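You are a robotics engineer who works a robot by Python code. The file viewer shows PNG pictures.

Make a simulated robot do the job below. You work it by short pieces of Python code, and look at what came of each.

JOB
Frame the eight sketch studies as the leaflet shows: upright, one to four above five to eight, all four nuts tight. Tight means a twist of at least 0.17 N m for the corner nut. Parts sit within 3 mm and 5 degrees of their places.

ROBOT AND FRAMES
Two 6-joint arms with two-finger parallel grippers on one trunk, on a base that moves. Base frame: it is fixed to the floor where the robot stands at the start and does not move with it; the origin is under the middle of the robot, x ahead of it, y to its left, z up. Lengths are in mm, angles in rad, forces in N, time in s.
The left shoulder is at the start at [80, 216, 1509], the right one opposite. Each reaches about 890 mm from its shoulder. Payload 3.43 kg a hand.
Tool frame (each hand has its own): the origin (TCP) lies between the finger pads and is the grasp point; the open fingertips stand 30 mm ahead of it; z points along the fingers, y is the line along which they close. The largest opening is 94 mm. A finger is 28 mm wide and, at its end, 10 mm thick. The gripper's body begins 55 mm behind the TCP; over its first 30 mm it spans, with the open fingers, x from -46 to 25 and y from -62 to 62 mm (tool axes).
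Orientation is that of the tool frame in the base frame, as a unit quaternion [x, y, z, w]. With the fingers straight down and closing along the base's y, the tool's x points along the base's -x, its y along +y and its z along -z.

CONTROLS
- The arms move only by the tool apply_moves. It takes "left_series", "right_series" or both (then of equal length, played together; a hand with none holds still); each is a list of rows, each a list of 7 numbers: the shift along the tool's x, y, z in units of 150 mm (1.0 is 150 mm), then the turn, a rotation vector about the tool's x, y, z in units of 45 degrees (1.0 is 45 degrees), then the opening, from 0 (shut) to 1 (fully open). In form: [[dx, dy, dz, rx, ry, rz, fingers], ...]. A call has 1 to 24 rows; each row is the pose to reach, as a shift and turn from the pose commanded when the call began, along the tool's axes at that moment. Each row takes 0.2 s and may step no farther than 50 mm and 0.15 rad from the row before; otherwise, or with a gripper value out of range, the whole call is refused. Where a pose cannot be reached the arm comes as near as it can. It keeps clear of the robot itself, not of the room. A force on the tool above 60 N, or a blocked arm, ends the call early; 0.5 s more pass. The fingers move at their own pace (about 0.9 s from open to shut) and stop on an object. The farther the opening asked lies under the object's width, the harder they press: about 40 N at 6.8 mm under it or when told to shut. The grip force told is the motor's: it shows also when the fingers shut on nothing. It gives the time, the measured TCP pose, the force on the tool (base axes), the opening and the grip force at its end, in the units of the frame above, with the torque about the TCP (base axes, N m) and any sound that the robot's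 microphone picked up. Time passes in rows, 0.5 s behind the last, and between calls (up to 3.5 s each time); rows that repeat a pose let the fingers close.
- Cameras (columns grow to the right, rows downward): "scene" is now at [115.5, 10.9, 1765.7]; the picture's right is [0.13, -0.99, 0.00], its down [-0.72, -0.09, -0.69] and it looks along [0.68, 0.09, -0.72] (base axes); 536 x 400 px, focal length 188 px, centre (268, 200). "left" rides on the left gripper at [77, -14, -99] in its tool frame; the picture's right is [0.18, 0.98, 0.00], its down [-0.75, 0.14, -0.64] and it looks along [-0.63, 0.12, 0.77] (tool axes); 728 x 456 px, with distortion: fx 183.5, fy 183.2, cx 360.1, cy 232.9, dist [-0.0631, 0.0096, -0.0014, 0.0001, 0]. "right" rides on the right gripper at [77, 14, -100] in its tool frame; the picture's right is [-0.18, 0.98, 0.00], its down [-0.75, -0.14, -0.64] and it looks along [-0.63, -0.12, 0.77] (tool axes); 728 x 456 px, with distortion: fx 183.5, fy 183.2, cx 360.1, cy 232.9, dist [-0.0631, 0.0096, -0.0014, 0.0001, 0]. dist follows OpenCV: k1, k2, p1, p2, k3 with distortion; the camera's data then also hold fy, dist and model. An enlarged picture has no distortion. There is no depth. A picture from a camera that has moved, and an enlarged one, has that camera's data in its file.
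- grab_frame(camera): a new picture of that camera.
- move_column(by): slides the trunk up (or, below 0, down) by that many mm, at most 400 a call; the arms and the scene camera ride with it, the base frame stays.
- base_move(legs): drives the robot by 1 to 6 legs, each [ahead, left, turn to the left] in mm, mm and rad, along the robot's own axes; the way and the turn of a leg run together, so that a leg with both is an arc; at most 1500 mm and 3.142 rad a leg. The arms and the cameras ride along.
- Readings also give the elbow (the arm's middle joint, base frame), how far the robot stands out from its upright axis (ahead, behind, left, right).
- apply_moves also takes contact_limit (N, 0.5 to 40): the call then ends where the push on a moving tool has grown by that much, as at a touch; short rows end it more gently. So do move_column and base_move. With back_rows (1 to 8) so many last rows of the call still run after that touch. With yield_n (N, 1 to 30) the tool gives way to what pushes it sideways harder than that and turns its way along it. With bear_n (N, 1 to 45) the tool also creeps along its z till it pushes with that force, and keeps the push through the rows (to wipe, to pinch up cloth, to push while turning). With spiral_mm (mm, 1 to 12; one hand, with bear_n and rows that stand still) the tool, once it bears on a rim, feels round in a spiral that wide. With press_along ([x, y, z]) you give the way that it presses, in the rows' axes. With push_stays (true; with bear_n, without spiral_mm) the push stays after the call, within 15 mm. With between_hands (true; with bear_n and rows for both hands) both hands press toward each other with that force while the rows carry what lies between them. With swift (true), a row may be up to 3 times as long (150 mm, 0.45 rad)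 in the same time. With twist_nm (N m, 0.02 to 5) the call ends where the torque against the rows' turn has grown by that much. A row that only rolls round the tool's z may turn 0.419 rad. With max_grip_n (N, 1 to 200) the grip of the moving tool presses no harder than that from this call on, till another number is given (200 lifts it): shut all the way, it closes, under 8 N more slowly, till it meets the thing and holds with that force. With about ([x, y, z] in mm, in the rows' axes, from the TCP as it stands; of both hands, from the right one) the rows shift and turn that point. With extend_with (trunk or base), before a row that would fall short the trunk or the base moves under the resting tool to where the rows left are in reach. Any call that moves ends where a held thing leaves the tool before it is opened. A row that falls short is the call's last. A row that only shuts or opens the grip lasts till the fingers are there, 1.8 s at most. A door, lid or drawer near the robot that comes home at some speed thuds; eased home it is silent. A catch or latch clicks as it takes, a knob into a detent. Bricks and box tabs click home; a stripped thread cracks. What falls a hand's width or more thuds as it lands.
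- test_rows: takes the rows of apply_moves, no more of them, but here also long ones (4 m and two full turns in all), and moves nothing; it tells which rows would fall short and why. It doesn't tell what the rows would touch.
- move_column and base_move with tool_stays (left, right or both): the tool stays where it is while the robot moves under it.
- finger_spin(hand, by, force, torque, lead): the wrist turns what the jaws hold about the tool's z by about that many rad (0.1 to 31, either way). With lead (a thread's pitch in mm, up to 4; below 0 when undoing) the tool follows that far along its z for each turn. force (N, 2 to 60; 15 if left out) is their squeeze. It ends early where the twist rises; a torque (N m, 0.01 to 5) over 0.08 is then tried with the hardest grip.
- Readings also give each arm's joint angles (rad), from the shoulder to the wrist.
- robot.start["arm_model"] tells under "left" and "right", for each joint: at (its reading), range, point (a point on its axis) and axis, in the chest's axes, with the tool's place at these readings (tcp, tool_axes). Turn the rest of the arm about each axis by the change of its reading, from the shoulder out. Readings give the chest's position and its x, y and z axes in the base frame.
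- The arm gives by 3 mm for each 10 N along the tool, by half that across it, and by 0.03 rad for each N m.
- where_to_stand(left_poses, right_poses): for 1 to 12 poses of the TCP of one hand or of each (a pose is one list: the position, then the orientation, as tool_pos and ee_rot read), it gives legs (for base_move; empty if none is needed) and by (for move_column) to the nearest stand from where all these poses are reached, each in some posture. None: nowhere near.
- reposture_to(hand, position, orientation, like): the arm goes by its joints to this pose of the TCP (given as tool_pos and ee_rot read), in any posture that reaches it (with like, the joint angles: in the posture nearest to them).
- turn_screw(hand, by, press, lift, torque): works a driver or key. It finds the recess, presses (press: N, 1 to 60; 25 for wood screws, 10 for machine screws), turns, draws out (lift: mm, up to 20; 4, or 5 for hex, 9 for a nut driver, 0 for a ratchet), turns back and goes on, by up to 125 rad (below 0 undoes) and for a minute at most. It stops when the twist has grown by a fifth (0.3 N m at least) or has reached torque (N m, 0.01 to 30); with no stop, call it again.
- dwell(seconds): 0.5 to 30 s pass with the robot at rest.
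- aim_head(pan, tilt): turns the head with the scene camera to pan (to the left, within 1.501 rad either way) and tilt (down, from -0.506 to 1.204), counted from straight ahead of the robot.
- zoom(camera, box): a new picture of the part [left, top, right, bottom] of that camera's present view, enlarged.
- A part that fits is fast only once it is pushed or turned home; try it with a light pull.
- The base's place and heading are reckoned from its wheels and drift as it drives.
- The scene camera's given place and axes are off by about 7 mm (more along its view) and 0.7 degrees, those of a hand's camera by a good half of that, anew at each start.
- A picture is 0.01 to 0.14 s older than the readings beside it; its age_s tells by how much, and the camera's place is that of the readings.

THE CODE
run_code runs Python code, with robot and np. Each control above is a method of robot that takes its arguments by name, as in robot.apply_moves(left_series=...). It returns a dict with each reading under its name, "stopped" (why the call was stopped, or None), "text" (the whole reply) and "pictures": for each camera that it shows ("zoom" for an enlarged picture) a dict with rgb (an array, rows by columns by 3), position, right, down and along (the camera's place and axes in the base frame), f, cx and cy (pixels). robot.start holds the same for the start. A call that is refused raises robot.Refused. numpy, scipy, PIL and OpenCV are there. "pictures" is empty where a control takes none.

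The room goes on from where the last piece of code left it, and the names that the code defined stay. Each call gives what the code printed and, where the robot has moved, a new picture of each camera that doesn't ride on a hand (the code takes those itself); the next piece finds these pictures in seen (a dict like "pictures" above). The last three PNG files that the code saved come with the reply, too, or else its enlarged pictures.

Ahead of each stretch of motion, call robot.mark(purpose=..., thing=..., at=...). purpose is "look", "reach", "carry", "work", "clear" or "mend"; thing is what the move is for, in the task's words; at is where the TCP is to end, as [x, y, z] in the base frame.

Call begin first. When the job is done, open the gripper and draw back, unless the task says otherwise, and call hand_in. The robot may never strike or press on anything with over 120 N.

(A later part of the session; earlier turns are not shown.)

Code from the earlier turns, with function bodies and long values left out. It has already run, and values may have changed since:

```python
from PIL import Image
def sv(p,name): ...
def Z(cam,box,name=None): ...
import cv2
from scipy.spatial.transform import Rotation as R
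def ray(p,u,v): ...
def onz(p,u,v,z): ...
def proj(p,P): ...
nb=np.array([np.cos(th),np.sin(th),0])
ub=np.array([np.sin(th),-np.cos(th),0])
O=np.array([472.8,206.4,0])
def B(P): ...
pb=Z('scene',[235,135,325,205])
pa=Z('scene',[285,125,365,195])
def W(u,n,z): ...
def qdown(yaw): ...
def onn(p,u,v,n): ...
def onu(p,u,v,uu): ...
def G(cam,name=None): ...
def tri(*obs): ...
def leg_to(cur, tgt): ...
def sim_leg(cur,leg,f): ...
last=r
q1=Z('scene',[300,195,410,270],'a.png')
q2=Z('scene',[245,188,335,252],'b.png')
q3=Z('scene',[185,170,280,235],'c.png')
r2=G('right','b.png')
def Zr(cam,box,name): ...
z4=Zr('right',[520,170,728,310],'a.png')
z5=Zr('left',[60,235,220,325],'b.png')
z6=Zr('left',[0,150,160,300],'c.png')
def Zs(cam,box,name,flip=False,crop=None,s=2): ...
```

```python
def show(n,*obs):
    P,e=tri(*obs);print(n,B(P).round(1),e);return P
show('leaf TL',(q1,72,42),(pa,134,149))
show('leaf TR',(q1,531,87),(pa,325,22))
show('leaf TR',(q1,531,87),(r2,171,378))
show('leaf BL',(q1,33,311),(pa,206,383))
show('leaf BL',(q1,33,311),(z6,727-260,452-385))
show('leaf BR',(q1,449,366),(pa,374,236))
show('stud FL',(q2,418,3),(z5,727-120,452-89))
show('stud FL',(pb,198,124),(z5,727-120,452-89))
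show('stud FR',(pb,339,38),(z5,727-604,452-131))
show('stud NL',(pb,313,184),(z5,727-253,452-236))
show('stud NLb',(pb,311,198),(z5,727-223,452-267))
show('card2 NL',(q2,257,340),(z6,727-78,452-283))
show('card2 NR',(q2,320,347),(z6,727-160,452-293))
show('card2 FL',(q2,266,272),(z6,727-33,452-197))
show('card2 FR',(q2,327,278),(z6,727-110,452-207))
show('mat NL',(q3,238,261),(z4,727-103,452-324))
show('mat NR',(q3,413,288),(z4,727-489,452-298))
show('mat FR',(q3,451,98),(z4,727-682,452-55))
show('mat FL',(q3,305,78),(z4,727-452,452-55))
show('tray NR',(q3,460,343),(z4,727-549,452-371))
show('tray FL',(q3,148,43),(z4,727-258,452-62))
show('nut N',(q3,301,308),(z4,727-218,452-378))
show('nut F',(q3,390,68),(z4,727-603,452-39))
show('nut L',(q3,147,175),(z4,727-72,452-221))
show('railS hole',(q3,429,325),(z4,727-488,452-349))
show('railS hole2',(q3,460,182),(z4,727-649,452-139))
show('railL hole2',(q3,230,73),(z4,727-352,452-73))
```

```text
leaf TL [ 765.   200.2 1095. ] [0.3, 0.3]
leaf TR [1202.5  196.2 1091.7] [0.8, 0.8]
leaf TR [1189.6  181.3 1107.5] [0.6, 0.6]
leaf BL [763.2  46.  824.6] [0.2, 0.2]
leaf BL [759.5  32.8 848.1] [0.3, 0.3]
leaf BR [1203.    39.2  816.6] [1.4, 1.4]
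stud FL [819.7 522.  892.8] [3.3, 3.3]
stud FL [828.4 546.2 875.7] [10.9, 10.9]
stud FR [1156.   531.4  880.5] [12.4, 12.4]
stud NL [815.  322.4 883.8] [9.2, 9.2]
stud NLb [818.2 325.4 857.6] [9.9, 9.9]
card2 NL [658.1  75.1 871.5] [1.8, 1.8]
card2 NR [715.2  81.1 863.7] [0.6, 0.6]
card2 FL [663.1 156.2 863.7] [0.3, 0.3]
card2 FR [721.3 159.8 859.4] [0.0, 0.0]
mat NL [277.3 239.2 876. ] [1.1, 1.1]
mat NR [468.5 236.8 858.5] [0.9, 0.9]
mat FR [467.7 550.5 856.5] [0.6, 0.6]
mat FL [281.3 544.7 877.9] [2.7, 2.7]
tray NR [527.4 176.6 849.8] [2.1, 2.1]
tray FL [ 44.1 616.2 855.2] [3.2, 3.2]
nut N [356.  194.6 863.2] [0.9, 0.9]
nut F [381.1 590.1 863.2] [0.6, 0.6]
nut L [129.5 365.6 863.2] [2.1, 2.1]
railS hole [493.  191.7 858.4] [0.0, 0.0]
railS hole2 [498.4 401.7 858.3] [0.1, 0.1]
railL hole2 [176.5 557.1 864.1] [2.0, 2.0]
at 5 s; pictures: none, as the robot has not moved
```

```python
q5=Z('scene',[390,165,536,300],'a.png')
z7=Zr('right',[0,170,230,380],'b.png')
def topview(p,z,u0,u1,n0,n1,s=1.0):
    us=np.arange(u0,u1,1/s);ns=np.arange(n1,n0,-1/s)
    U,N=np.meshgrid(us,ns)
    P=O+U[...,None]*ub+N[...,None]*nb+np.array([0,0,z])
    q=P-np.array(p['position'])
    x=q@np.array(p['right']);y=q@np.array(p['down']);zz=q@np.array(p['along'])
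    zz=np.where(zz<1,1e-3,zz);x=x/zz;y=y/zz
    if 'dist' in p:
        k1,k2,p1_,p2_,k3=p['dist'];r2_=x*x+y*y;k=1+k1*r2_+k2*r2_**2
        x,y=x*k+2*p1_*x*y+p2_*(r2_+2*x*x),y*k+p1_*(r2_+2*y*y)+2*p2_*x*y
    mx=(p['cx']+p['f']*x).astype(np.float32);my=(p['cy']+p.get('fy',p['f'])*y).astype(np.float32)
    return cv2.remap(np.asarray(p['rgb']).astype(np.uint8),mx,my,cv2.INTER_CUBIC)
def grid(img,u0,u1,n0,n1,s,step=100,col=(255,0,0)):
    img=img.copy();ov=img.copy()
    for u in range(int(np.ceil(u0/step)*step),int(u1),step):
        x=int(round((u-u0)*s));cv2.line(ov,(x,0),(x,img.shape[0]),col,1)
    for n in range(int(np.ceil(n0/step)*step),int(n1),step):
        y=int(round((n1-n)*s));cv2.line(ov,(0,y),(img.shape[1],y),col,1)
    img=cv2.addWeighted(ov,0.35,img,0.65,0)
    for u in range(int(np.ceil(u0/step)*step),int(u1),step):
        cv2.putText(img,str(u),(int((u-u0)*s)+2,12),0,0.4,col,1)
    for n in range(int(np.ceil(n0/step)*step),int(n1),step):
        cv2.putText(img,str(n),(2,int((n1-n)*s)-2),0,0.4,col,1)
    return img
Image.fromarray(grid(topview(q5,845,1100,2200,-100,750,1),1100,2200,-100,750,1)).save('c.png')
```

```text
at 5 s; pictures: a.png, b.png, c.png
```

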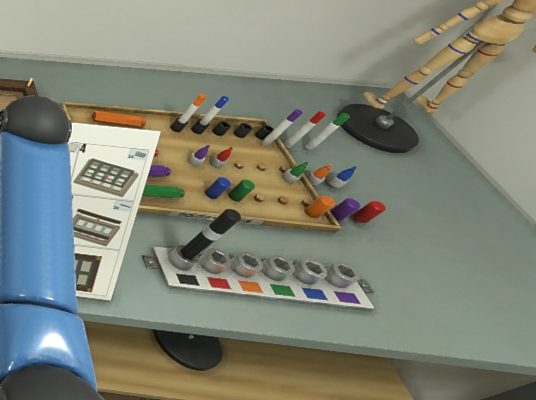

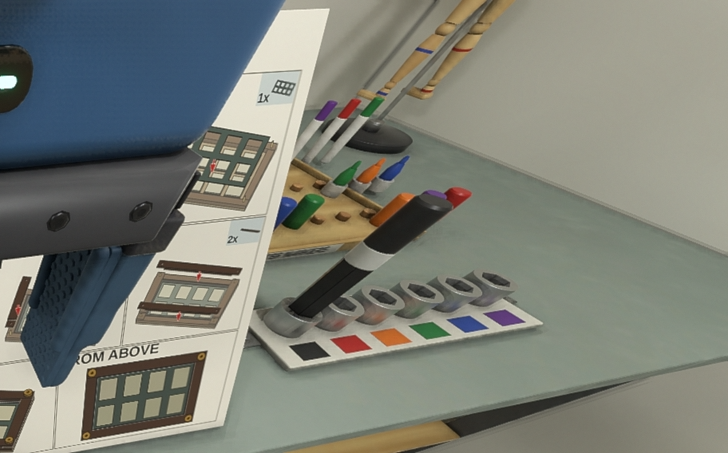

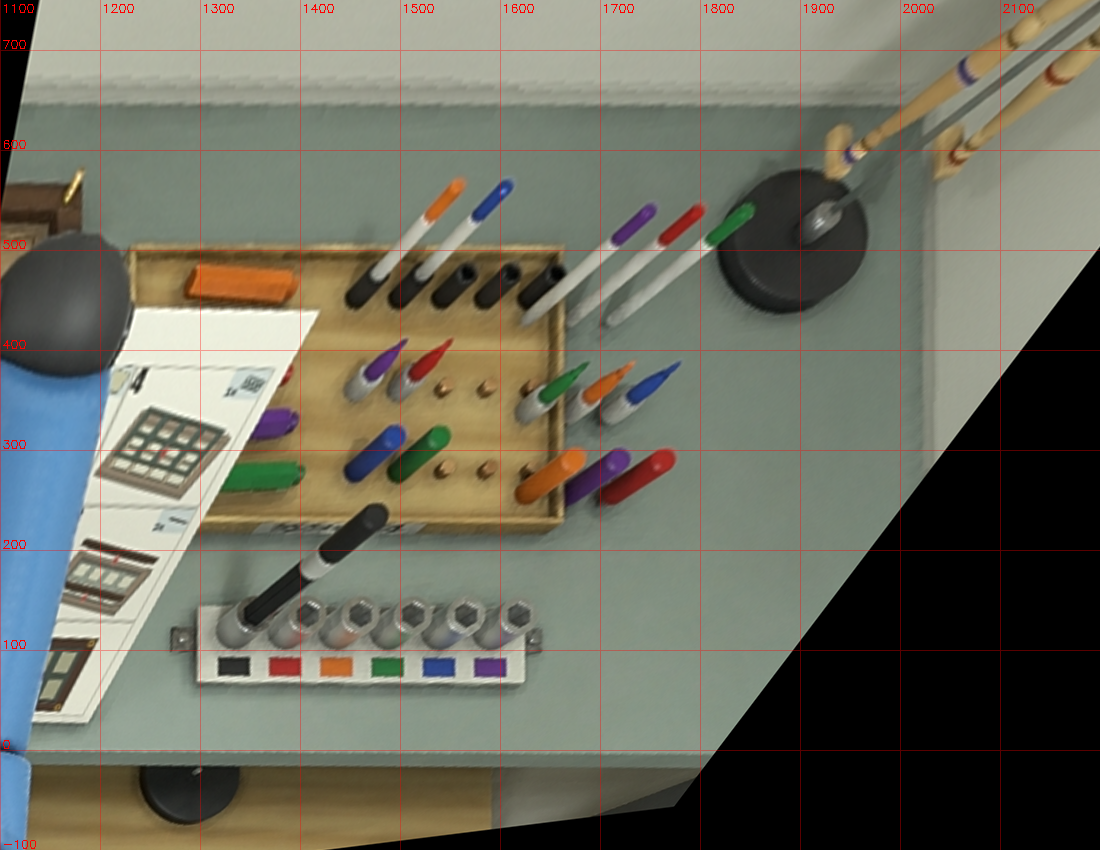

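```python
AM=robot.start['arm_model']
def fk(hand,q,full=False):
    m=AM[hand];Rm=np.eye(3);t=np.zeros(3);pts=[];axs=[]
    for i in range(7):
        p=np.array(m['point'][i],float);a=np.array(m['axis'][i],float)
        pts.append(Rm@p+t);axs.append(Rm@a)
        if np.linalg.norm(a)<0.5: continue
        Ri=R.from_rotvec(a/np.linalg.norm(a)*(q[i]-m['at'][i])).as_matrix()
        t=t+Rm@(p-Ri@p);Rm=Rm@Ri
    P=Rm@np.array(m['tcp'])+t;Rt=Rm@np.array(m['tool_axes']).T
    return (P,Rt,np.array(pts),np.array(axs)) if full else (P,Rt)
def ik(hand,P,Rt,q0,it=60):
    q=np.array(q0,float);rg=np.array(AM[hand]['range'],float);rg[3,0]=0.22
    for k in range(it):
        p,r_,pts,axs=fk(hand,q,True)
        e=np.r_[P-p,200*R.from_matrix(Rt@r_.T).as_rotvec()]
        if np.linalg.norm(e)<0.05:break
        J=np.array([np.r_[np.cross(axs[i],p-pts[i]),200*axs[i]] for i in range(7)]).T
        dq=J.T@np.linalg.solve(J@J.T+np.eye(6)*25,e);dq*=min(1,0.3/np.abs(dq).max())
        q=np.clip(q+dq,rg[:,0],rg[:,1])
    return q,float(np.linalg.norm(e))
RB=np.array([ub,nb,[0,0,1.]]).T     # bench axes in the base frame
class WF: pass
wf=WF();wf.R=RB.copy();wf.O=O.copy()   # world (bench) -> odometry
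def w2o(P): return wf.O+wf.R@np.array(P,float)
def o2w(P): return wf.R.T@(np.array(P,float)-wf.O)
def tcp(hand,r=None):
    r=r or last
    return o2w(r[hand+'_tool_pos']),wf.R.T@R.from_quat(r[hand+'_ee_rot']).as_matrix()
def chest(r=None):
    r=r or last
    return o2w(r['chest position']),wf.R.T@np.array(r['chest axes']).T
def stand(r=None):
    r=r or last;x,y,h=r['robot x, y, heading'];p=o2w([x,y,0]);d=wf.R.T@[np.cos(h),np.sin(h),0]
    return np.array([p[0],p[1],np.arctan2(d[1],d[0])-np.pi/2])
def chest_at(u,n,phi,z=1508.5): return np.array([u,n,z]),R.from_euler('z',np.pi/2+phi).as_matrix()
def Rdown(yaw_deg=0):   # fingers down; yaw 0: closing along u, camera on the near side
    return R.from_euler('z',np.radians(90+yaw_deg)).as_matrix()@np.diag([-1.,1,-1])
def Rot(axis,deg): 
    axis=np.array(axis,float);return R.from_rotvec(axis/np.linalg.norm(axis)*np.radians(deg)).as_matrix()
def ikw(hand,P,Rt,ch,q0=None):
    c,Rc=ch;q0=last[hand+'_joint angles'] if q0 is None else q0
    q,e=ik(hand,Rc.T@(np.array(P,float)-c),Rc.T@Rt,q0)
    pts=fk(hand,q,True)[2]@Rc.T+c
    return q,e,pts
for h in ('left','right'):
    P,Rt=fk(h,last[h+'_joint angles']);c,Rc=chest();print(h,c+Rc@P,tcp(h)[0]);
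print(stand(),tcp('right')[1])
for z in (1100,1105,1110): print(B(onz(q1,72,42,z)),B(onz(q1,531,87,z)))
print(B(onz(q1,33,311,846)),B(onz(q1,449,366,846)))
z8=Z('right',[160,345,215,400]);z9=Z('right',[430,120,490,170])
```

```text
left [ 370.907  -70.5   1055.835] [ 370.221  -70.378 1054.6  ]
right [ 904.648   22.938 1054.607] [ 904.732   22.991 1053.7  ]
[ 626.94  -573.522   -0.006] [[-0.004 -1.    -0.001]
 [-1.     0.004 -0.002]
 [ 0.002  0.001 -1.   ]]
[ 764.022  195.696 1100.   ] [1195.907  189.275 1100.   ]
[ 762.919  190.772 1105.   ] [1191.561  184.4   1105.   ]
[ 761.816  185.849 1110.   ] [1187.214  179.524 1110.   ]
[759.846  34.319 846.   ] [1185.484   25.296  846.   ]
at 5 s; pictures: 050_zoom.png, 051_zoom.png
```

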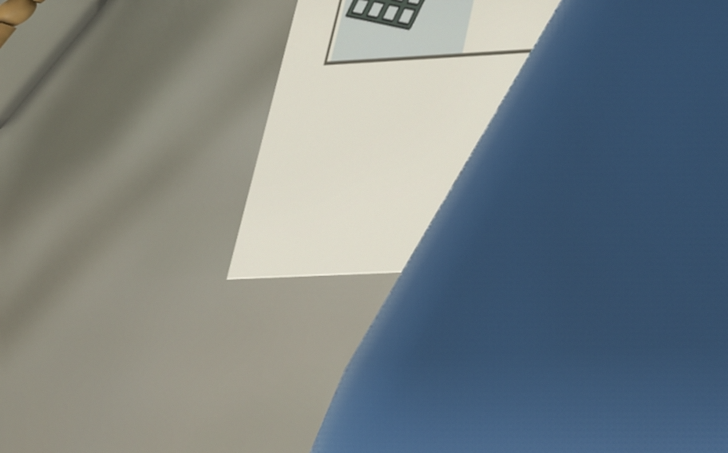

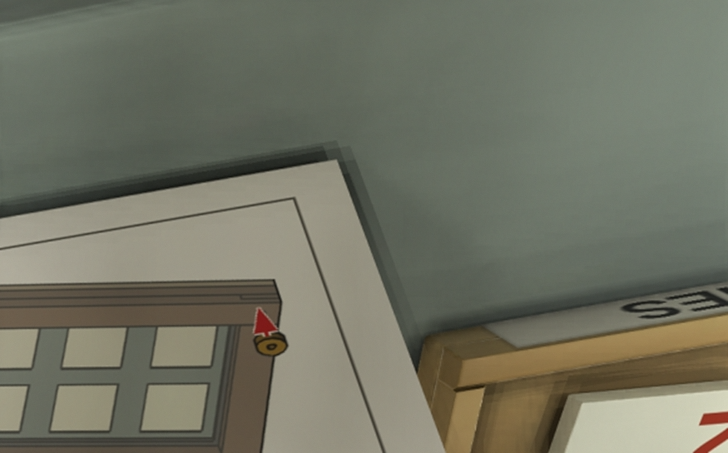

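```python
Lyaw=np.degrees(np.arctan2(-7.5,425))
def leafR(gam=25,yaw=Lyaw):
    es=np.array([0,0.503,0.864]);eu=np.array([1.,0,0]);g=np.radians(gam)
    z=-np.cos(g)*es+np.sin(g)*eu;z/=np.linalg.norm(z);y=np.cross(es,eu);y/=np.linalg.norm(y)
    if y[1]<0:y=-y
    return Rot([0,0,1],yaw)@np.array([np.cross(y,z),y,z]).T
RL=leafR();print(RL)
PL=np.array([974.5,183,1108.]) - 3*np.array([0,.5,.866])
for st in [(330,-300),(400,-330),(450,-350),(500,-370)]:
    ch=chest_at(*st,0)
    for nm,P in (('grasp',PL),('pre',PL-75*RL[:,2]),('lift',PL+[0,0,40])):
        q,e,pts=ikw('right',P,RL,ch);print(st,nm,q.round(2),round(e,1),pts[3].round(),pts[5].round())
RD=Rot([0,0,1],90-Lyaw)@RL;PD=np.array([1822,175,PL[2]])
for st in [(1200,-400),(1280,-400),(1300,-350)]:
    for dz in (0,100,200):
        q,e,pts=ikw('right',PD+[0,0,dz],RD,chest_at(*st,0));print(st,dz,q.round(2),round(e,1),pts[3].round(),pts[5].round())
z=Zr('left',[0,130,200,330],'a.png');z=Z('scene',[455,130,536,225],'b.png')
```

```text
[[-0.91   0.015  0.415]
 [-0.197  0.864 -0.463]
 [-0.365 -0.503 -0.783]]
(330, -300) grasp [ 0.61  0.8   0.    0.84 -0.66 -1.77  0.77] 0.0 [ 708.   14. 1282.] [ 890.  276. 1266.]
(330, -300) pre [ 0.53  0.86  0.    0.91 -0.68 -1.92  0.75] 0.0 [ 697.   36. 1299.] [ 858.  311. 1325.]
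(330, -300) lift [ 0.61  0.8   0.    0.96 -0.68 -1.87  0.69] 0.0 [ 708.   14. 1282.] [ 890.  276. 1306.]
(400, -330) grasp [ 0.48  0.75  0.    0.93 -0.66 -1.88  0.85] 0.0 [ 742.   -7. 1269.] [ 890.  276. 1266.]
(400, -330) pre [ 0.41  0.84  0.    0.95 -0.67 -2.01  0.84] 0.0 [ 732.   19. 1293.] [ 858.  311. 1325.]
(400, -330) lift [ 0.48  0.76  0.    1.04 -0.68 -1.97  0.77] 0.0 [ 743.   -6. 1271.] [ 890.  276. 1306.]
(450, -350) grasp [ 0.39  0.74  0.    0.95 -0.64 -1.94  0.92] 0.0 [ 768.  -19. 1266.] [ 890.  276. 1266.]
(450, -350) pre [ 0.32  0.84  0.    0.94 -0.66 -2.01  0.92] 14.2 [ 758.    9. 1294.] [ 858.  311. 1325.]
(450, -350) lift [ 0.39  0.75  0.    1.06 -0.68 -2.01  0.84] 7.6 [ 769.  -17. 1268.] [ 890.  277. 1306.]
(500, -370) grasp [ 0.3   0.75  0.    0.93 -0.62 -1.99  1.  ] 0.0 [ 796.  -29. 1268.] [ 890.  276. 1266.]
(500, -370) pre [ 0.23  0.86  0.    0.9  -0.63 -2.01  1.01] 24.0 [ 785.    1. 1302.] [ 858.  312. 1325.]
(500, -370) lift [ 0.3   0.76  0.    1.04 -0.66 -2.01  0.92] 22.1 [ 796.  -27. 1270.] [ 889.  277. 1306.]
(1200, -400) 0 [ 0.65  0.48  0.    1.4  -0.11 -1.22 -0.77] 0.0 [1538. -161. 1205.] [1729.   88. 1266.]
(1200, -400) 100 [ 0.65  0.57  0.    1.57 -0.11 -1.48 -0.8 ] 0.0 [1554. -139. 1225.] [1729.   88. 1366.]
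(1200, -400) 200 [ 0.65  0.73  0.    1.65 -0.11 -1.71 -0.82] 0.0 [1579. -107. 1262.] [1729.   88. 1466.]
(1280, -400) 0 [ 0.52  0.36  0.    1.59 -0.19 -1.31 -0.65] 0.0 [1576. -180. 1182.] [1729.   88. 1266.]
(1280, -400) 100 [ 0.52  0.47  0.    1.76 -0.19 -1.58 -0.7 ] 0.0 [1593. -150. 1202.] [1729.   88. 1366.]
(1280, -400) 200 [ 0.52  0.64  0.    1.84 -0.19 -1.82 -0.75] 0.0 [1617. -107. 1239.] [1729.   88. 1466.]
(1300, -350) 0 [ 0.54  0.22  0.    1.8  -0.18 -1.37 -0.68] 0.0 [1574. -172. 1163.] [1729.   88. 1266.]
(1300, -350) 100 [ 0.54  0.34  0.    1.96 -0.18 -1.66 -0.73] 0.0 [1596. -135. 1180.] [1729.   88. 1366.]
(1300, -350) 200 [ 0.54  0.54  0.    2.05 -0.19 -1.93 -0.78] 0.0 [1627.  -83. 1216.] [1729.   88. 1466.]
at 5 s; pictures: a.png, b.png
```

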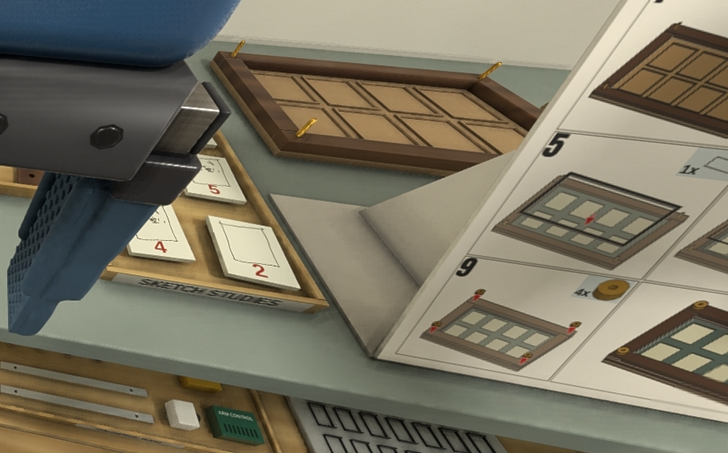

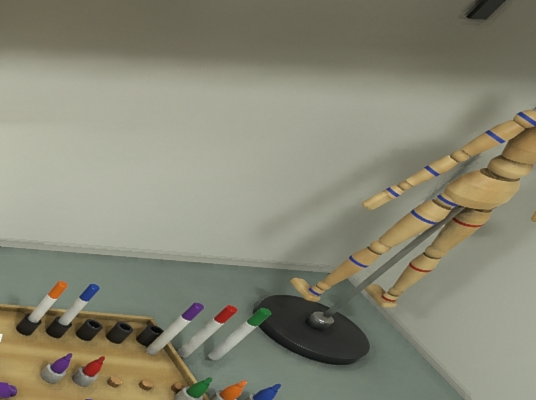

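```python
grip={'left':1.0,'right':1.0}
def wp(P=None,Rt=None,g=None,v=45,w=0.135,hold=0): return dict(P=P,R=Rt,g=g,v=v,w=w,hold=hold)
def plan(paths,blend=1.6):
    """paths: {hand:[wp,...]} (same number of waypoints); returns {hand:[(P,quat,g)]} in world"""
    K={}
    for h,ws in paths.items():
        P,Rt=tcp(h);q=R.from_matrix(Rt).as_quat();k=[(P,q,grip[h])]
        for w in ws:
            P=k[-1][0] if w['P'] is None else np.array(w['P'],float)
            q=k[-1][1] if w['R'] is None else R.from_matrix(w['R']).as_quat()
            if q@k[-1][1]<0:q=-q
            k.append((P,q,k[-1][2] if w['g'] is None else w['g']))
        K[h]=k
    n=len(next(iter(paths.values())));dur=[]
    for i in range(n):
        d=0.05
        for h in paths:
            a,b=K[h][i],K[h][i+1];w=paths[h][i]
            d=max(d,np.linalg.norm(b[0]-a[0])/w['v'],2*np.arccos(min(1,a[1]@b[1]))/w['w'],w['hold'])
        dur.append(d)
    T=np.r_[0,np.cumsum(dur)];N=max(1,int(np.ceil(T[-1]+blend-1e-6)));sc=(T[-1]+blend)/N
    out={}
    for h in paths:
        def at(t):
            t=np.clip(t,0,T[-1]);i=min(n-1,np.searchsorted(T,t,side='right')-1);f=(t-T[i])/dur[i]
            a,b=K[h][i],K[h][i+1];om=np.arccos(min(1,a[1]@b[1]))
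            q=a[1] if om<1e-6 else (np.sin((1-f)*om)*a[1]+np.sin(f*om)*b[1])/np.sin(om)
            return np.r_[a[0]+f*(b[0]-a[0]),q,a[2]+f*(b[2]-a[2])]
        rows=[]
        for j in range(1,N+1):
            x=np.mean([at(j*sc-s) for s in np.linspace(0,blend,13)],axis=0)
            rows.append((x[:3],x[3:7]/np.linalg.norm(x[3:7]),float(np.clip(x[7],0,1))))
        out[h]=rows
    return out
def to_rows(rows,P0,R0):
    q0=R.from_matrix(R0).as_quat();res=[];prev=np.array([0,0,0,1.])
    for P,q,g in rows:
        d=(R.from_quat(q0).inv()*R.from_quat(q)).as_quat()
        if d@prev<0:d=-d
        prev=d;s=np.linalg.norm(d[:3]);rv=np.zeros(3) if s<1e-9 else d[:3]/s*2*np.arctan2(s,d[3])
        res.append([float(x) for x in np.r_[R0.T@(P-P0)/150,rv/(np.pi/4),g]])
    return res
def check(pl,verbose=True):
    ch=chest();ok=True
    for h,rows in pl.items():
        q=last[h+'_joint angles'];worst=0;qs=[];ez=[]
        for P,qq,g in rows:
            q,e,pts=ikw(h,P,R.from_quat(qq).as_matrix(),ch,q);worst=max(worst,e);qs.append(q);ez.append(pts[3])
        qs=np.array(qs);ez=np.array(ez)
        if verbose: print(h,len(rows),'rows; ik err',round(worst,1),'end q',qs[-1].round(2),'min q6',qs[:,5].min().round(2),'min q4',qs[:,3].min().round(2),'q7',qs[:,6].min().round(2),qs[:,6].max().round(2),'elbow low',ez[ez[:,2].argmin()].round())
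        ok&=worst<2
    return ok
def brief(r=None,hands=('left','right')):
    r=r or last
    for h in hands:
        P,Rt=tcp(h,r)
        print(h,'P',P.round(1),'z',Rt[:,2].round(3),'x',Rt[:,0].round(3),'F',(wf.R.T@np.array(r[h+'_wrist_force'])).round(1),'T',(wf.R.T@np.array(r[h+'_ft_torque'])).round(2),'gap',r[h+'_finger_gap'],'grip',r[h+'_grip_force'])
    std=('time','left_','right_','trunk travel','robot x','stands out','chest ','head pan')
    ex=[l for l in r['text'].split('\n') if not l.startswith(std)]
    print('t',r['time'],'stand',stand(r).round(3),'chest z',r['chest position'][2],'stopped',r['stopped'],ex)
def go(paths,blend=1.6,dry=False,force=False,quiet=False,**kw):
    global last
    pl=plan(paths,blend);ok=check(pl,verbose=dry)
    ref={h:tcp(h) for h in pl};N=len(next(iter(pl.values())))
    if dry:
        t=robot.test_rows(**{h+'_series':to_rows(pl[h],*ref[h])[::-1][::int(np.ceil(N/24))][::-1] for h in pl});print(t['text']);return
    if not ok and not force:
        check(pl);raise RuntimeError('path not reachable')
    for s in range(0,N,24):
        last=robot.apply_moves(**{h+'_series':to_rows(pl[h][s:s+24],*ref[h]) for h in pl},**kw)
        for h in pl:
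            P,q,g=pl[h][min(N,s+24)-1];ref[h]=(P,R.from_quat(q).as_matrix());grip[h]=g
        if last['stopped']: break
    if not quiet: brief(hands=tuple(pl))
    return last
def mark(purpose,thing,P): robot.mark(purpose=purpose,thing=thing,at=[float(round(x,1)) for x in w2o(P)])
def drive(*targets,**kw):
    """targets: (u,n,phi_deg) in world"""
    global last
    c=stand();c=np.array([c[0],c[1],c[2]+np.pi/2]);legs=[]
    for u,n,ph in targets:
        t=np.array([u,n,np.radians(ph)+np.pi/2]);legs.append(leg_to(c,t));c=t
    last=robot.base_move(legs=legs,**kw);brief();return last
def rebase(P,Rt,frm,to):
    """pose that the tool must have now (stand frm) to be at P,Rt once the robot stands at to"""
    Ra=R.from_euler('z',frm[2]-to[2]).as_matrix()
    return Ra@(np.array(P,float)-[to[0],to[1],0])+[frm[0],frm[1],0],Ra@Rt
S1=np.array([350,-310,0.])
Pp,Rp=rebase(PL-80*RL[:,2]+[0,0,5],RL,stand(),S1);print(Pp)
go({'right':[wp(Pp,Rp,0.6)]},dry=True)
```

```text
[1221.397  -48.471 1173.059]
right 14 rows; ik err 0.0 end q [ 0.49  0.86  0.    0.93 -0.68 -1.96  0.77] min q6 -1.99 min q4 0.93 q7 -0.09 0.77 elbow low [ 869. -291. 1209.]
every row is in reach
at 5 s; pictures: scene
```

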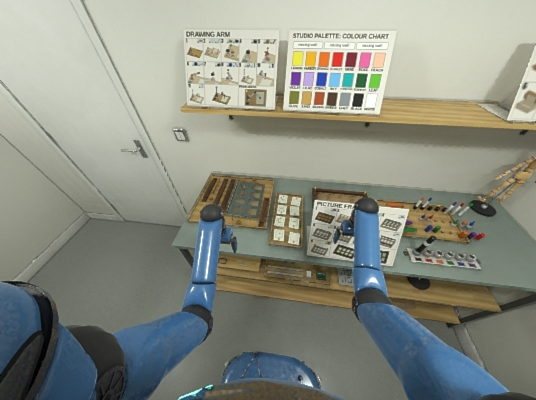

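```python
S1=np.array([335,-305,0.])
Pp,Rp=rebase(PL-90*RL[:,2]+[0,0,8],RL,stand(),S1)
mark('reach','the leaflet, to set it aside',PL)
go({'right':[wp(Pp,Rp,0.6)]})
k1=Z('scene',[305,195,360,235],'a.png');k2=Z('scene',[335,195,400,245],'b.png');k3=Z('scene',[300,215,400,270],'c.png')
```

```text
right P [1231.7  -51.8 1183.7] z [ 0.412 -0.468 -0.782] x [-0.911 -0.192 -0.365] F [ 0.4 -0.7  0.2] T [ 0.02 -0.01 -0.01] gap 57.1 grip 0.0
t 7.9 stand [ 626.669 -573.834   -0.008] chest z 1507.0 stopped None ["right joints allow a turn about the tool's z of: [2.269, -3.665]"]
at 8 s; pictures: scene, a.png, b.png, c.png
```

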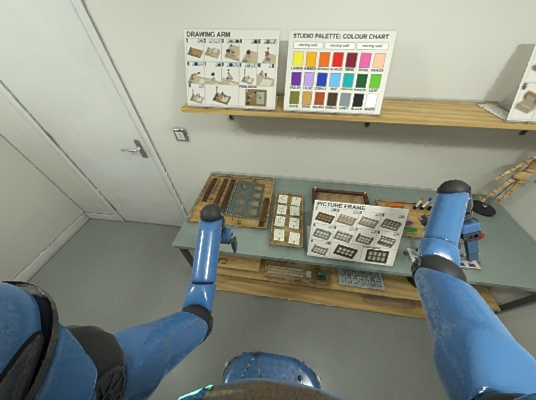

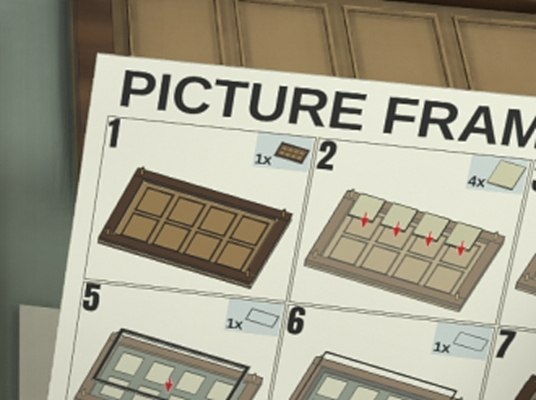

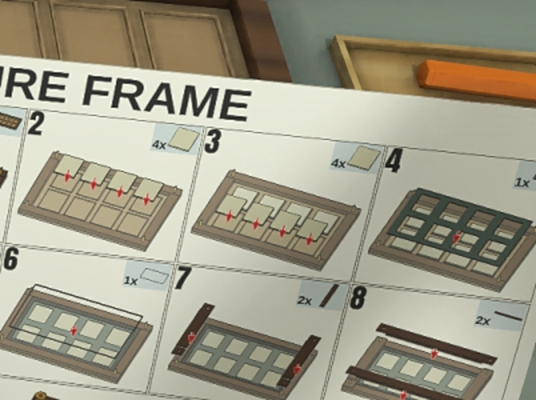

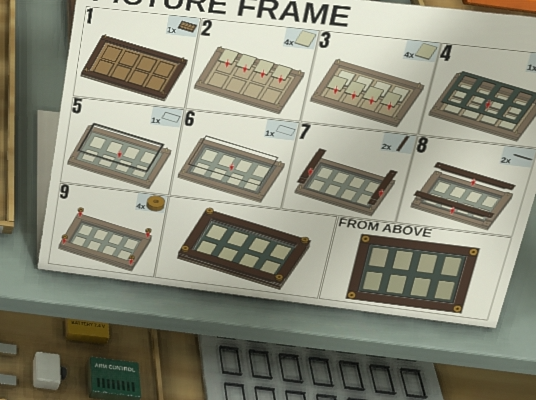

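```python
ref_scene=Z('scene',[170,160,420,290])
drive((S1[0],S1[1],0))
r3=G('right','a.png');l3=G('left','b.png')
```

```text
left P [  69.4  200.8 1053.3] z [-0.001 -0.002 -1.   ] x [ 0.007 -1.     0.002] F [ 0.8 -1.6  0. ] T [ 0.01 -0.   -0.01] gap 93.8 grip 0.1
right P [ 930.5  230.9 1184.7] z [ 0.416 -0.463 -0.783] x [-0.909 -0.202 -0.364] F [ 0.1 -0.4  1.3] T [-0.01  0.    0.02] gap 57.1 grip 0.2
t 11.7 stand [ 331.626 -299.44     0.006] chest z 1508.9 stopped None []
at 12 s; pictures: scene, a.png, b.png
```

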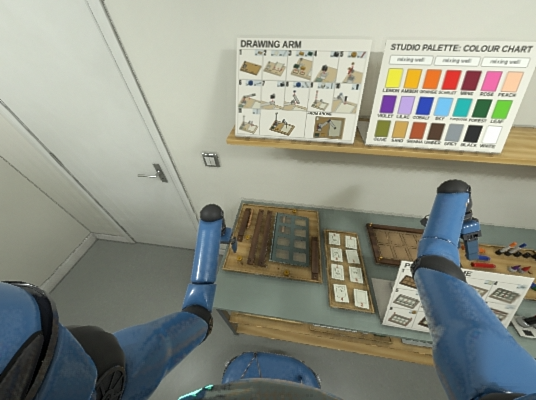

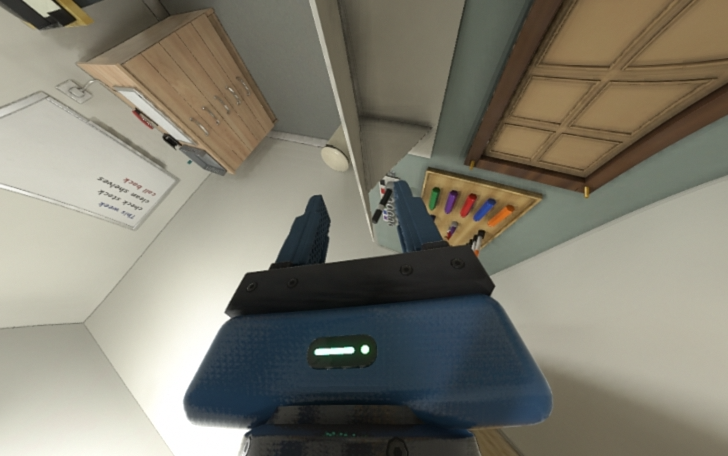

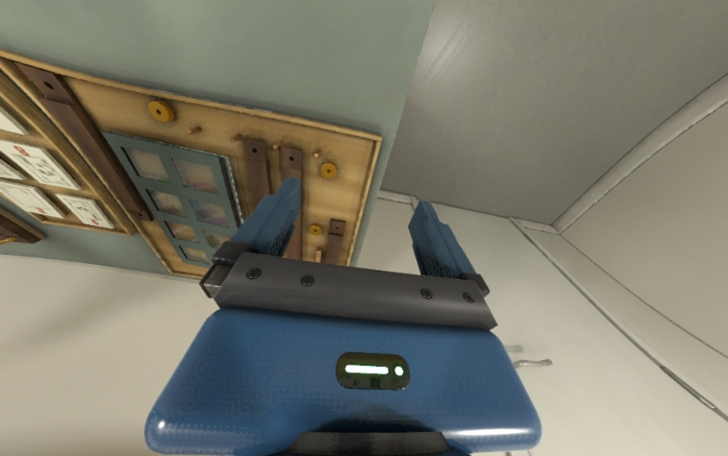

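```python
last_S1=last
e1=Z('right',[250,0,470,260],'a.png')
t1=Zs('scene',[222,198,322,282],'b.png',s=2)
t2=Zs('left',[90,85,390,270],'c.png',flip=True,s=1.6)
```

```text
at 12 s; pictures: a.png, b.png, c.png
```

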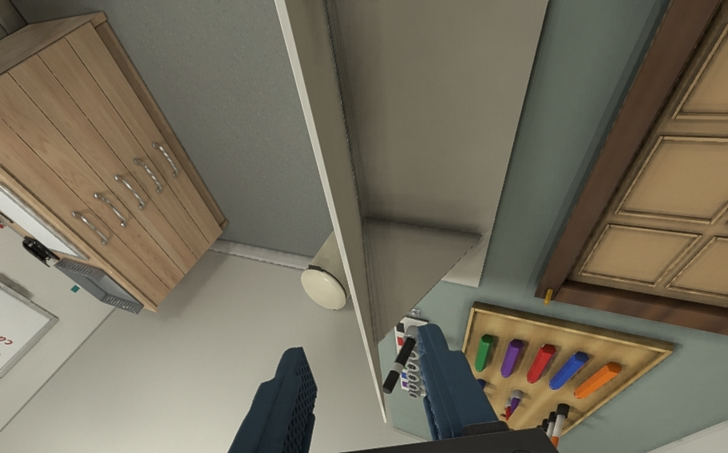

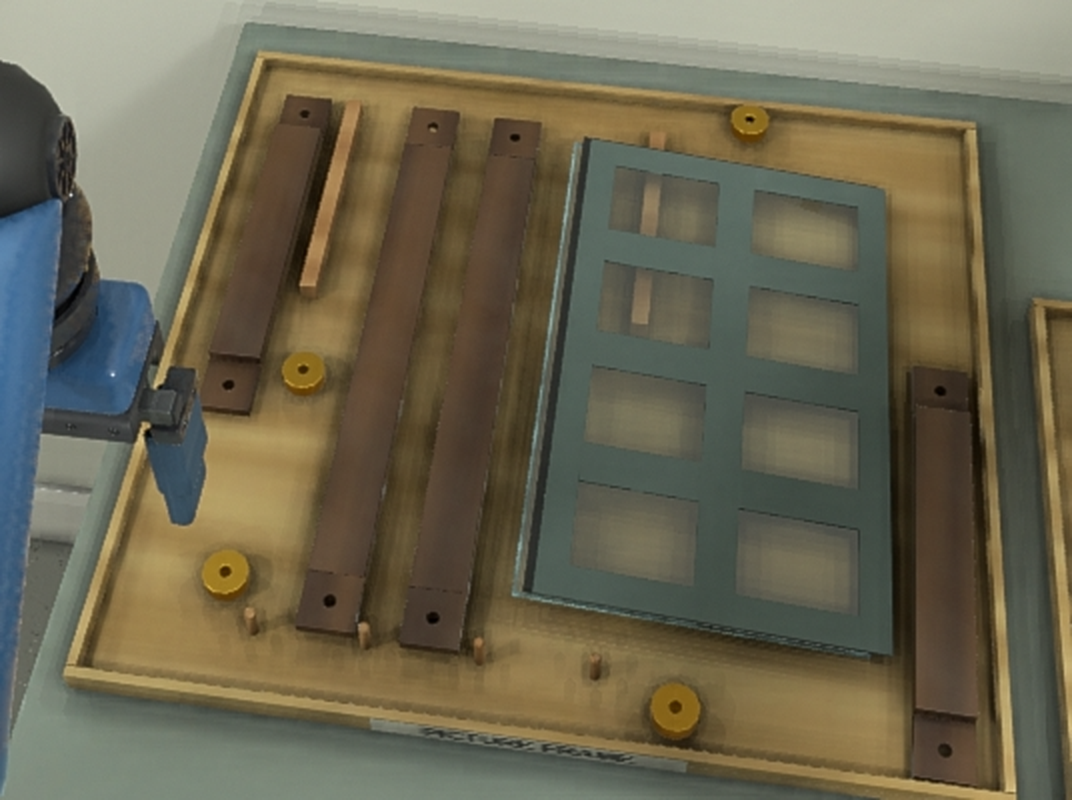

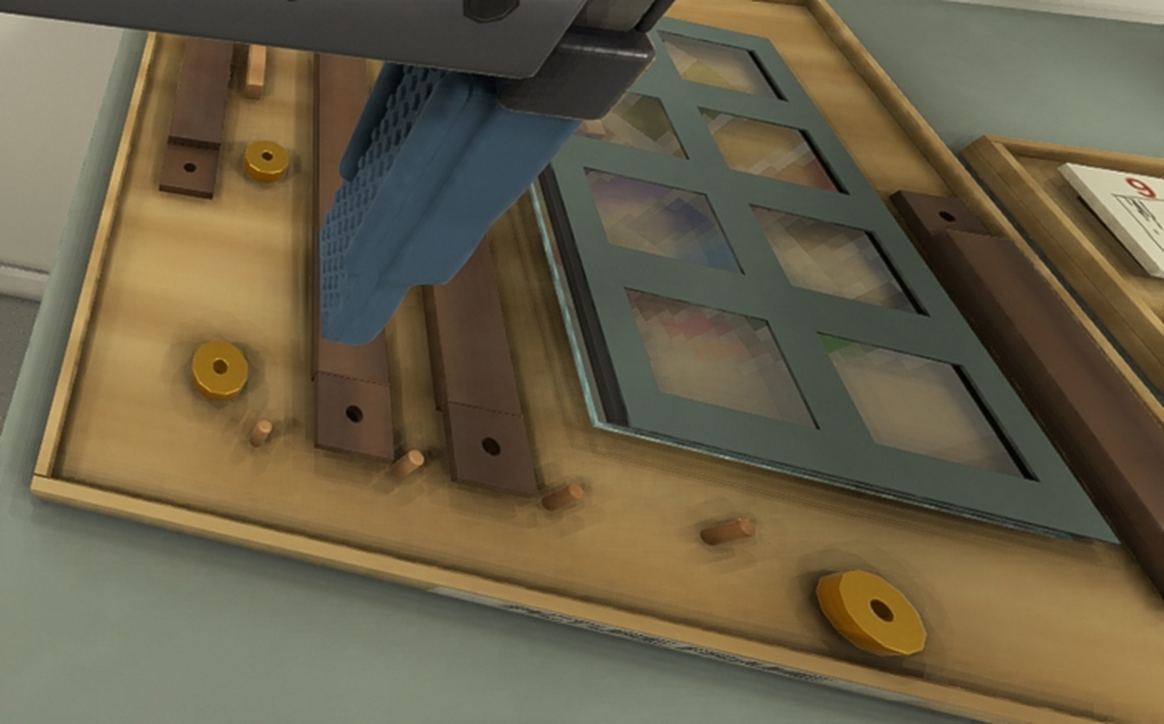

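```python
def Wz(p,u,v,z): return o2w(onz(p,u,v,z))
for z in (1106,1110,1114):
    print(z,[Wz(e1,*uv,z).round(1) for uv in [(280,0),(333,212),(386,421)]])
print([Wz(e1,*uv,848).round(1) for uv in [(326,0),(366,215),(548,0),(478,286)]])
t3=Z('scene',[370,245,440,335],'a.png')
e2=Z('right',[310,100,390,250],'b.png')
```

```text
1106 [array([ 840.7,  180.8, 1106. ]), array([ 904.1,  179.4, 1106. ]), array([1184.6,  174.6, 1106. ])]
1110 [array([ 839.9,  183.9, 1110. ]), array([ 901.3,  182.5, 1110. ]), array([1172.5,  177.9, 1110. ])]
1114 [array([ 839.2,  186.9, 1114. ]), array([ 898.4,  185.6, 1114. ]), array([1160.4,  181.1, 1114. ])]
[array([894.3,  34.8, 848. ]), array([1086.7,   38.4,  848. ]), array([908.8, 223.3, 848. ]), array([1176.7,  217.8,  848. ])]
at 12 s; pictures: a.png, b.png
```

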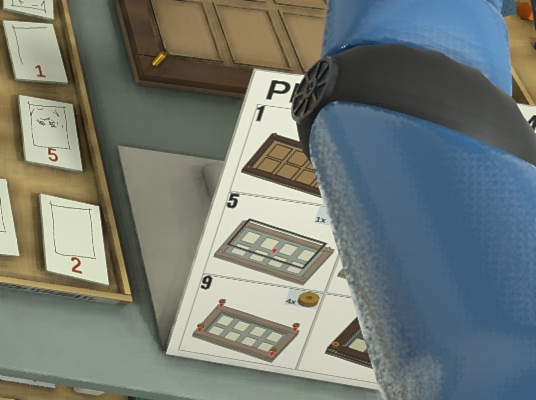

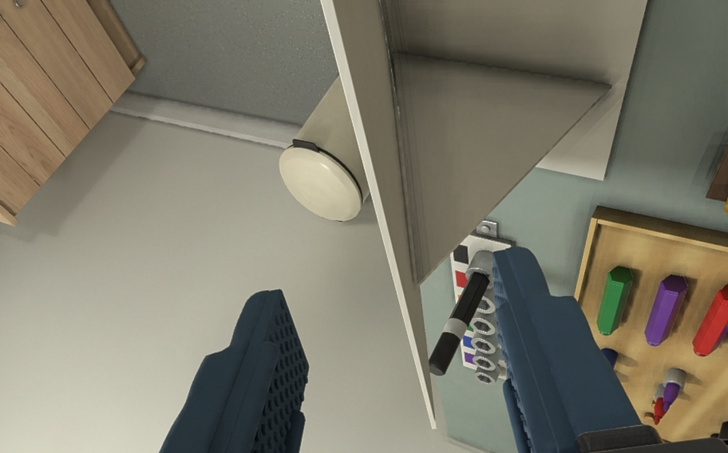

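```python
Lyaw=-1.1;RL=leafR(25,Lyaw)
PL=np.array([965,181.0,1109.])-3*np.array([0,.5,.866])
mark('reach','the leaflet, to set it aside',PL)
go({'right':[wp(PL-45*RL[:,2],RL,0.45,v=30),wp(PL,RL,0.25,v=20)]})
e3=Z('right',[250,100,470,280],'a.png')
```

```text
right P [ 964.9  177.9 1106.7] z [ 0.415 -0.465 -0.782] x [-0.91  -0.202 -0.362] F [0.1 0.4 0.3] T [-0.   -0.01 -0.01] gap 23.0 grip 0.0
t 13.7 stand [ 331.626 -299.44     0.006] chest z 1508.9 stopped None ["right joints allow a turn about the tool's z of: [2.094, -3.665]"]
at 14 s; pictures: scene, a.png
```

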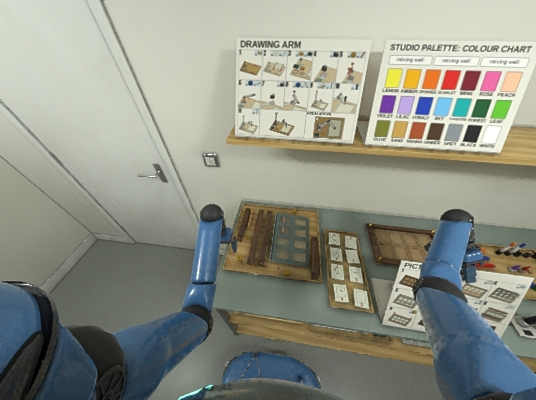

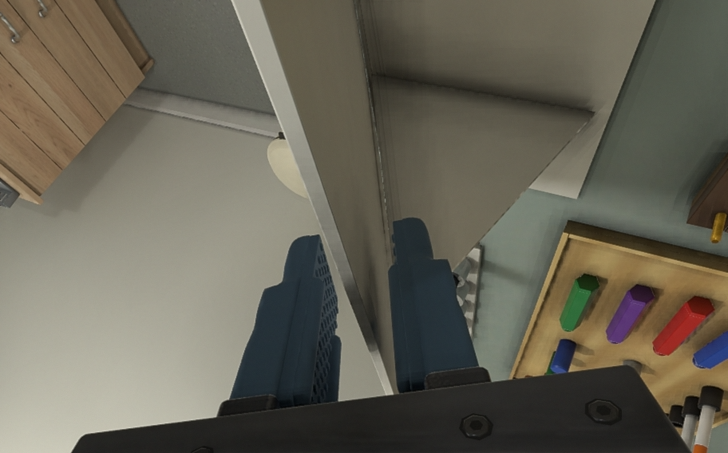

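```python
def plane_of(p,a,b):
    o,d1=ray(p,*a);_,d2=ray(p,*b);nn=np.cross(d1,d2);nn/=np.linalg.norm(nn);return wf.R.T@nn,o2w(o)
n1,o1=plane_of(e1,(280,0),(386,421));n2,o2=plane_of(e3,(246,0),(389,393))
Pt,Rt=tcp('right')
for z in (1107,1109,1111):
    a=Wz(e3,246,0,z);b=Wz(e3,389,393,z);m=a+(b-a)*(Pt[0]-a[0])/(b[0]-a[0]);print(a,b,Rt.T@(m-Pt))
# fingertips as seen
def tool_ray(p,u,v,hand,r=None):
    o,d=ray(p,u,v);P,Rt=tcp(hand,r);return Rt.T@(o2w(o)-P),Rt.T@wf.R.T@d
for uv in [(320,236),(393,222)]:
    o,d=tool_ray(e3,*uv,'right');print(o+d*(30-o[2])/d[2])
```

```text
[ 881.149  179.987 1107.   ] [1034.041  176.318 1107.   ] [-0.114 -0.129 -0.247]
[ 879.899  181.926 1109.   ] [1025.579  178.43  1109.   ] [-1.225  0.502 -2.699]
[ 878.649  183.864 1111.   ] [1017.117  180.542 1111.   ] [-2.335  1.132 -5.152]
[ 13.543 -11.576  30.   ]
[13.928 12.128 30.   ]
at 14 s; pictures: none, as the robot has not moved
```

```python
def shut(hand,g=0.0,n=1,**kw):
    global last
    last=robot.apply_moves(**{hand+'_series':[[0,0,0,0,0,0,float(g)]]*n},**kw);grip[hand]=g;brief(hands=(hand,));return last
mark('carry','the leaflet, to set it aside',PL+[0,0,20])
shut('right',0.0)
leaf_home=tcp('right');leaf_stand=stand()
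go({'right':[wp(tcp('right')[0]+[0,0,20],None,v=5)]},contact_limit=15)
e4=Z('right',[250,0,470,260],'a.png')
```

```text
right P [ 965.3  178.5 1106.7] z [ 0.414 -0.457 -0.787] x [-0.91  -0.195 -0.366] F [-0.9  0.2 -0.1] T [ 0.19 -0.    0.  ] gap 7.0 grip 40.3
t 15.1 stand [ 331.626 -299.44     0.006] chest z 1508.9 stopped None ["right joints allow a turn about the tool's z of: [2.094, -3.665]"]
right P [ 966.3  179.7 1127.1] z [ 0.417 -0.461 -0.783] x [-0.909 -0.2   -0.366] F [-0.1  0.2 -2.3] T [ 0.18 -0.02  0.  ] gap 7.0 grip 39.5
t 16.5 stand [ 331.626 -299.44     0.006] chest z 1508.9 stopped None ["right joints allow a turn about the tool's z of: [2.269, -3.665]"]
at 17 s; pictures: scene, a.png
```

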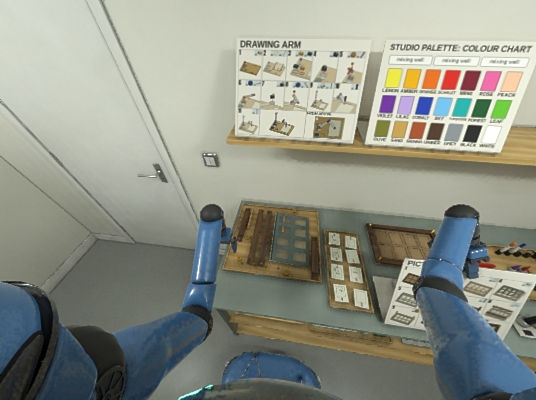

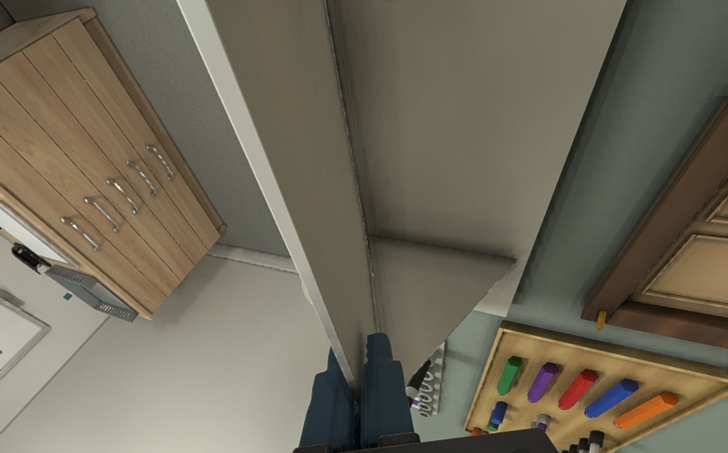

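```python
def camray(p,u,v):
    o,d=ray(p,u,v);return np.array([d@p['right'],d@p['down'],d@p['along']])
for a,b in [((592,112),(515,259)),((580,197),(503,315)),((372,75),(372,236))]:
    print(camray(e3,*a),camray(e4,*b),np.degrees(np.arccos(camray(e3,*a)@camray(e4,*b))))
t4=Z('scene',[370,245,440,335],'a.png')
t5=Z('scene',[470,235,536,355],'b.png')
print(Wz(t3,166,353,847),Wz(t3,118,146,847))
```

```text
code30:4: RuntimeWarning: invalid value encountered in arccos
  print(camray(e3,*a),camray(e4,*b),np.degrees(np.arccos(camray(e3,*a)@camray(e4,*b))))
[ 0.418 -0.412  0.81 ] [ 0.417 -0.414  0.809] nan
[ 0.423 -0.273  0.864] [ 0.412 -0.278  0.868] nan
[ 0.015 -0.51   0.86 ] [ 0.023 -0.508  0.861] nan
[763.816  39.625 847.   ] [765.514 232.245 847.   ]
at 17 s; pictures: a.png, b.png
```

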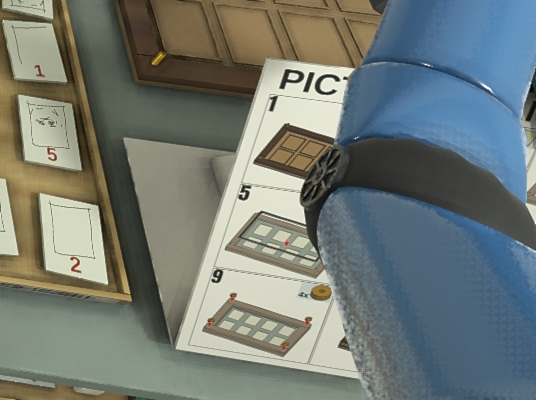

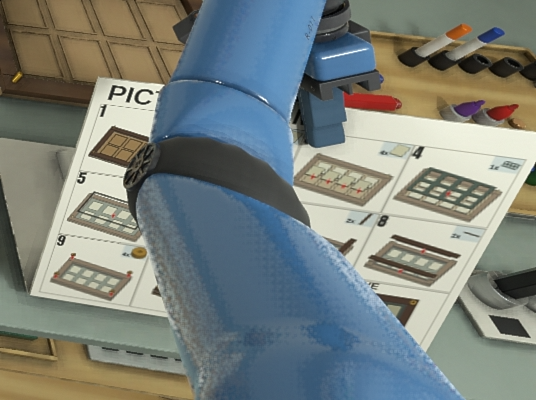

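```python
def seg_dist(a,b,pts):
    d=b-a;t=np.clip((pts-a)@d/(d@d),0,1);return np.linalg.norm(pts-(a+t[:,None]*d),axis=1).min()
# leaflet points in the tool frame
Ph,Rh=leaf_home
LP=np.array([[u,n,z] for u in np.linspace(755,1185,25) for n,z in [(183,1110),(150,1055),(33,847),(225,847)]],float)
LPt=(LP-Ph)@Rh
S2=np.array([1270,-400,0.])
RD=Rot([0,0,1],91)@Rh;PD=np.array([1822,170,Ph[2]])
Pc,Rc_=rebase(PD+[0,0,200],RD,stand(),S2);print(Pc)
path=[wp(tcp('right')[0]+[-10,10,35],Rot([0,0,1],4)@Rh,v=30),wp(Pc,Rc_,v=40,w=0.13)]
pl=plan({'right':path});q=last['right_joint angles']
for P,qq,g in pl['right']:
    Rt=R.from_quat(qq).as_matrix();q,e,pts=ikw('right',P,Rt,chest(),q);L=LPt@Rt.T+P
    print(P.round(),round(e,1),q[5].round(2),'fore',round(seg_dist(pts[4],pts[5],L)),'elb',round(seg_dist(pts[3],pts[4],L)),'up',round(seg_dist(pts[1],pts[3],L)),'low',L[:,2].min().round(),'umin',L[:,0].min().round(),'nmax',L[:,1].max().round())
```

```text
[ 880.156  273.899 1306.7  ]
[ 964.  182. 1136.] 0.0 -1.86 fore 133 elb 144 up 225 low 876.0 umin 753.0 nmax 232.0
[ 957.  189. 1156.] 0.0 -1.89 fore 121 elb 127 up 207 low 897.0 umin 744.0 nmax 251.0
[ 951.  196. 1173.] 0.0 -1.9 fore 104 elb 106 up 186 low 913.0 umin 735.0 nmax 281.0
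[ 944.  203. 1185.] 0.0 -1.88 fore 86 elb 87 up 168 low 925.0 umin 730.0 nmax 314.0
[ 938.  210. 1197.] 0.0 -1.86 fore 71 elb 72 up 154 low 937.0 umin 728.0 nmax 345.0
[ 932.  217. 1209.] 0.0 -1.85 fore 62 elb 62 up 145 low 949.0 umin 729.0 nmax 373.0
[ 925.  224. 1221.] 0.0 -1.83 fore 61 elb 61 up 141 low 961.0 umin 733.0 nmax 399.0
[ 919.  231. 1233.] 0.0 -1.81 fore 68 elb 68 up 144 low 973.0 umin 741.0 nmax 422.0
[ 913.  238. 1245.] 0.0 -1.8 fore 80 elb 81 up 151 low 985.0 umin 751.0 nmax 443.0
[ 907.  245. 1257.] 0.0 -1.8 fore 94 elb 96 up 163 low 997.0 umin 764.0 nmax 460.0
[ 900.  252. 1269.] 0.0 -1.79 fore 109 elb 112 up 177 low 1009.0 umin 779.0 nmax 473.0
[ 894.  259. 1281.] 0.0 -1.8 fore 124 elb 128 up 193 low 1021.0 umin 796.0 nmax 483.0
[ 888.  266. 1293.] 0.0 -1.81 fore 134 elb 144 up 210 low 1033.0 umin 815.0 nmax 489.0
[ 882.  272. 1303.] 0.0 -1.82 fore 141 elb 157 up 224 low 1043.0 umin 832.0 nmax 492.0
[ 880.  274. 1307.] 0.0 -1.82 fore 144 elb 161 up 230 low 1047.0 umin 828.0 nmax 497.0
at 17 s; pictures: none, as the robot has not moved
```

```python
def ev(path):
    pl=plan({'right':path});q=last['right_joint angles'];m=1e9;em=0;low=1e9
    for P,qq,g in pl['right']:
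        Rt=R.from_quat(qq).as_matrix();q,e,pts=ikw('right',P,Rt,chest(),q);L=LPt@Rt.T+P;em=max(em,e)
        m=min(m,seg_dist(pts[4],pts[5],L),seg_dist(pts[3],pts[4],L))
        beh=L[(L[:,1]>285)&(L[:,2]<1000)|((L[:,0]<745)&(L[:,2]<1000))]
        if len(beh): low=min(low,beh[:,2].min())
    return round(m),round(em,1),round(low),len(pl['right'])
P0=tcp('right')[0]
for via in [(950,200,1180),(990,200,1180),(1010,200,1180),(980,230,1180),(1000,220,1190)]:
    for a in (50,65):
        print(via,a,ev([wp(P0+[0,5,45],Rot([0,0,1],5)@Rh,v=30),wp(via,Rot([0,0,1],a)@Rh),wp(Pc,Rc_,v=40,w=0.13)]))
```

```text
(950, 200, 1180) 50 (79, 0.0, 915, 15)
(950, 200, 1180) 65 (80, 0.0, 914, 15)
(990, 200, 1180) 50 (86, 0.0, 915, 15)
(990, 200, 1180) 65 (85, 0.0, 914, 16)
(1010, 200, 1180) 50 (89, 0.0, 915, 15)
(1010, 200, 1180) 65 (87, 0.0, 914, 16)
(980, 230, 1180) 50 (90, 0.0, 915, 15)
(980, 230, 1180) 65 (87, 0.0, 914, 16)
(1000, 220, 1190) 50 (89, 0.0, 917, 15)
(1000, 220, 1190) 65 (87, 0.0, 916, 16)
at 17 s; pictures: none, as the robot has not moved
```

```python
mark('carry','the leaflet, to set it aside',PD)
go({'right':[wp(P0+[0,5,48],Rot([0,0,1],5)@Rh,v=30),wp((985,215,1187),Rot([0,0,1],55)@Rh,w=0.12),wp(Pc,Rc_,v=40,w=0.12)]})
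f1=Z('scene',[355,205,455,290],'a.png')
```

```text
right P [ 879.9  274.4 1308.4] z [ 0.451  0.416 -0.79 ] x [ 0.209 -0.91  -0.359] F [ 0.2  0.5 -3.7] T [0.02 0.17 0.01] gap 7.0 grip 39.6
t 20.3 stand [ 331.626 -299.44     0.006] chest z 1507.8 stopped None ["right joints allow a turn about the tool's z of: [3.665, -2.094]"]
at 20 s; pictures: scene, a.png
```

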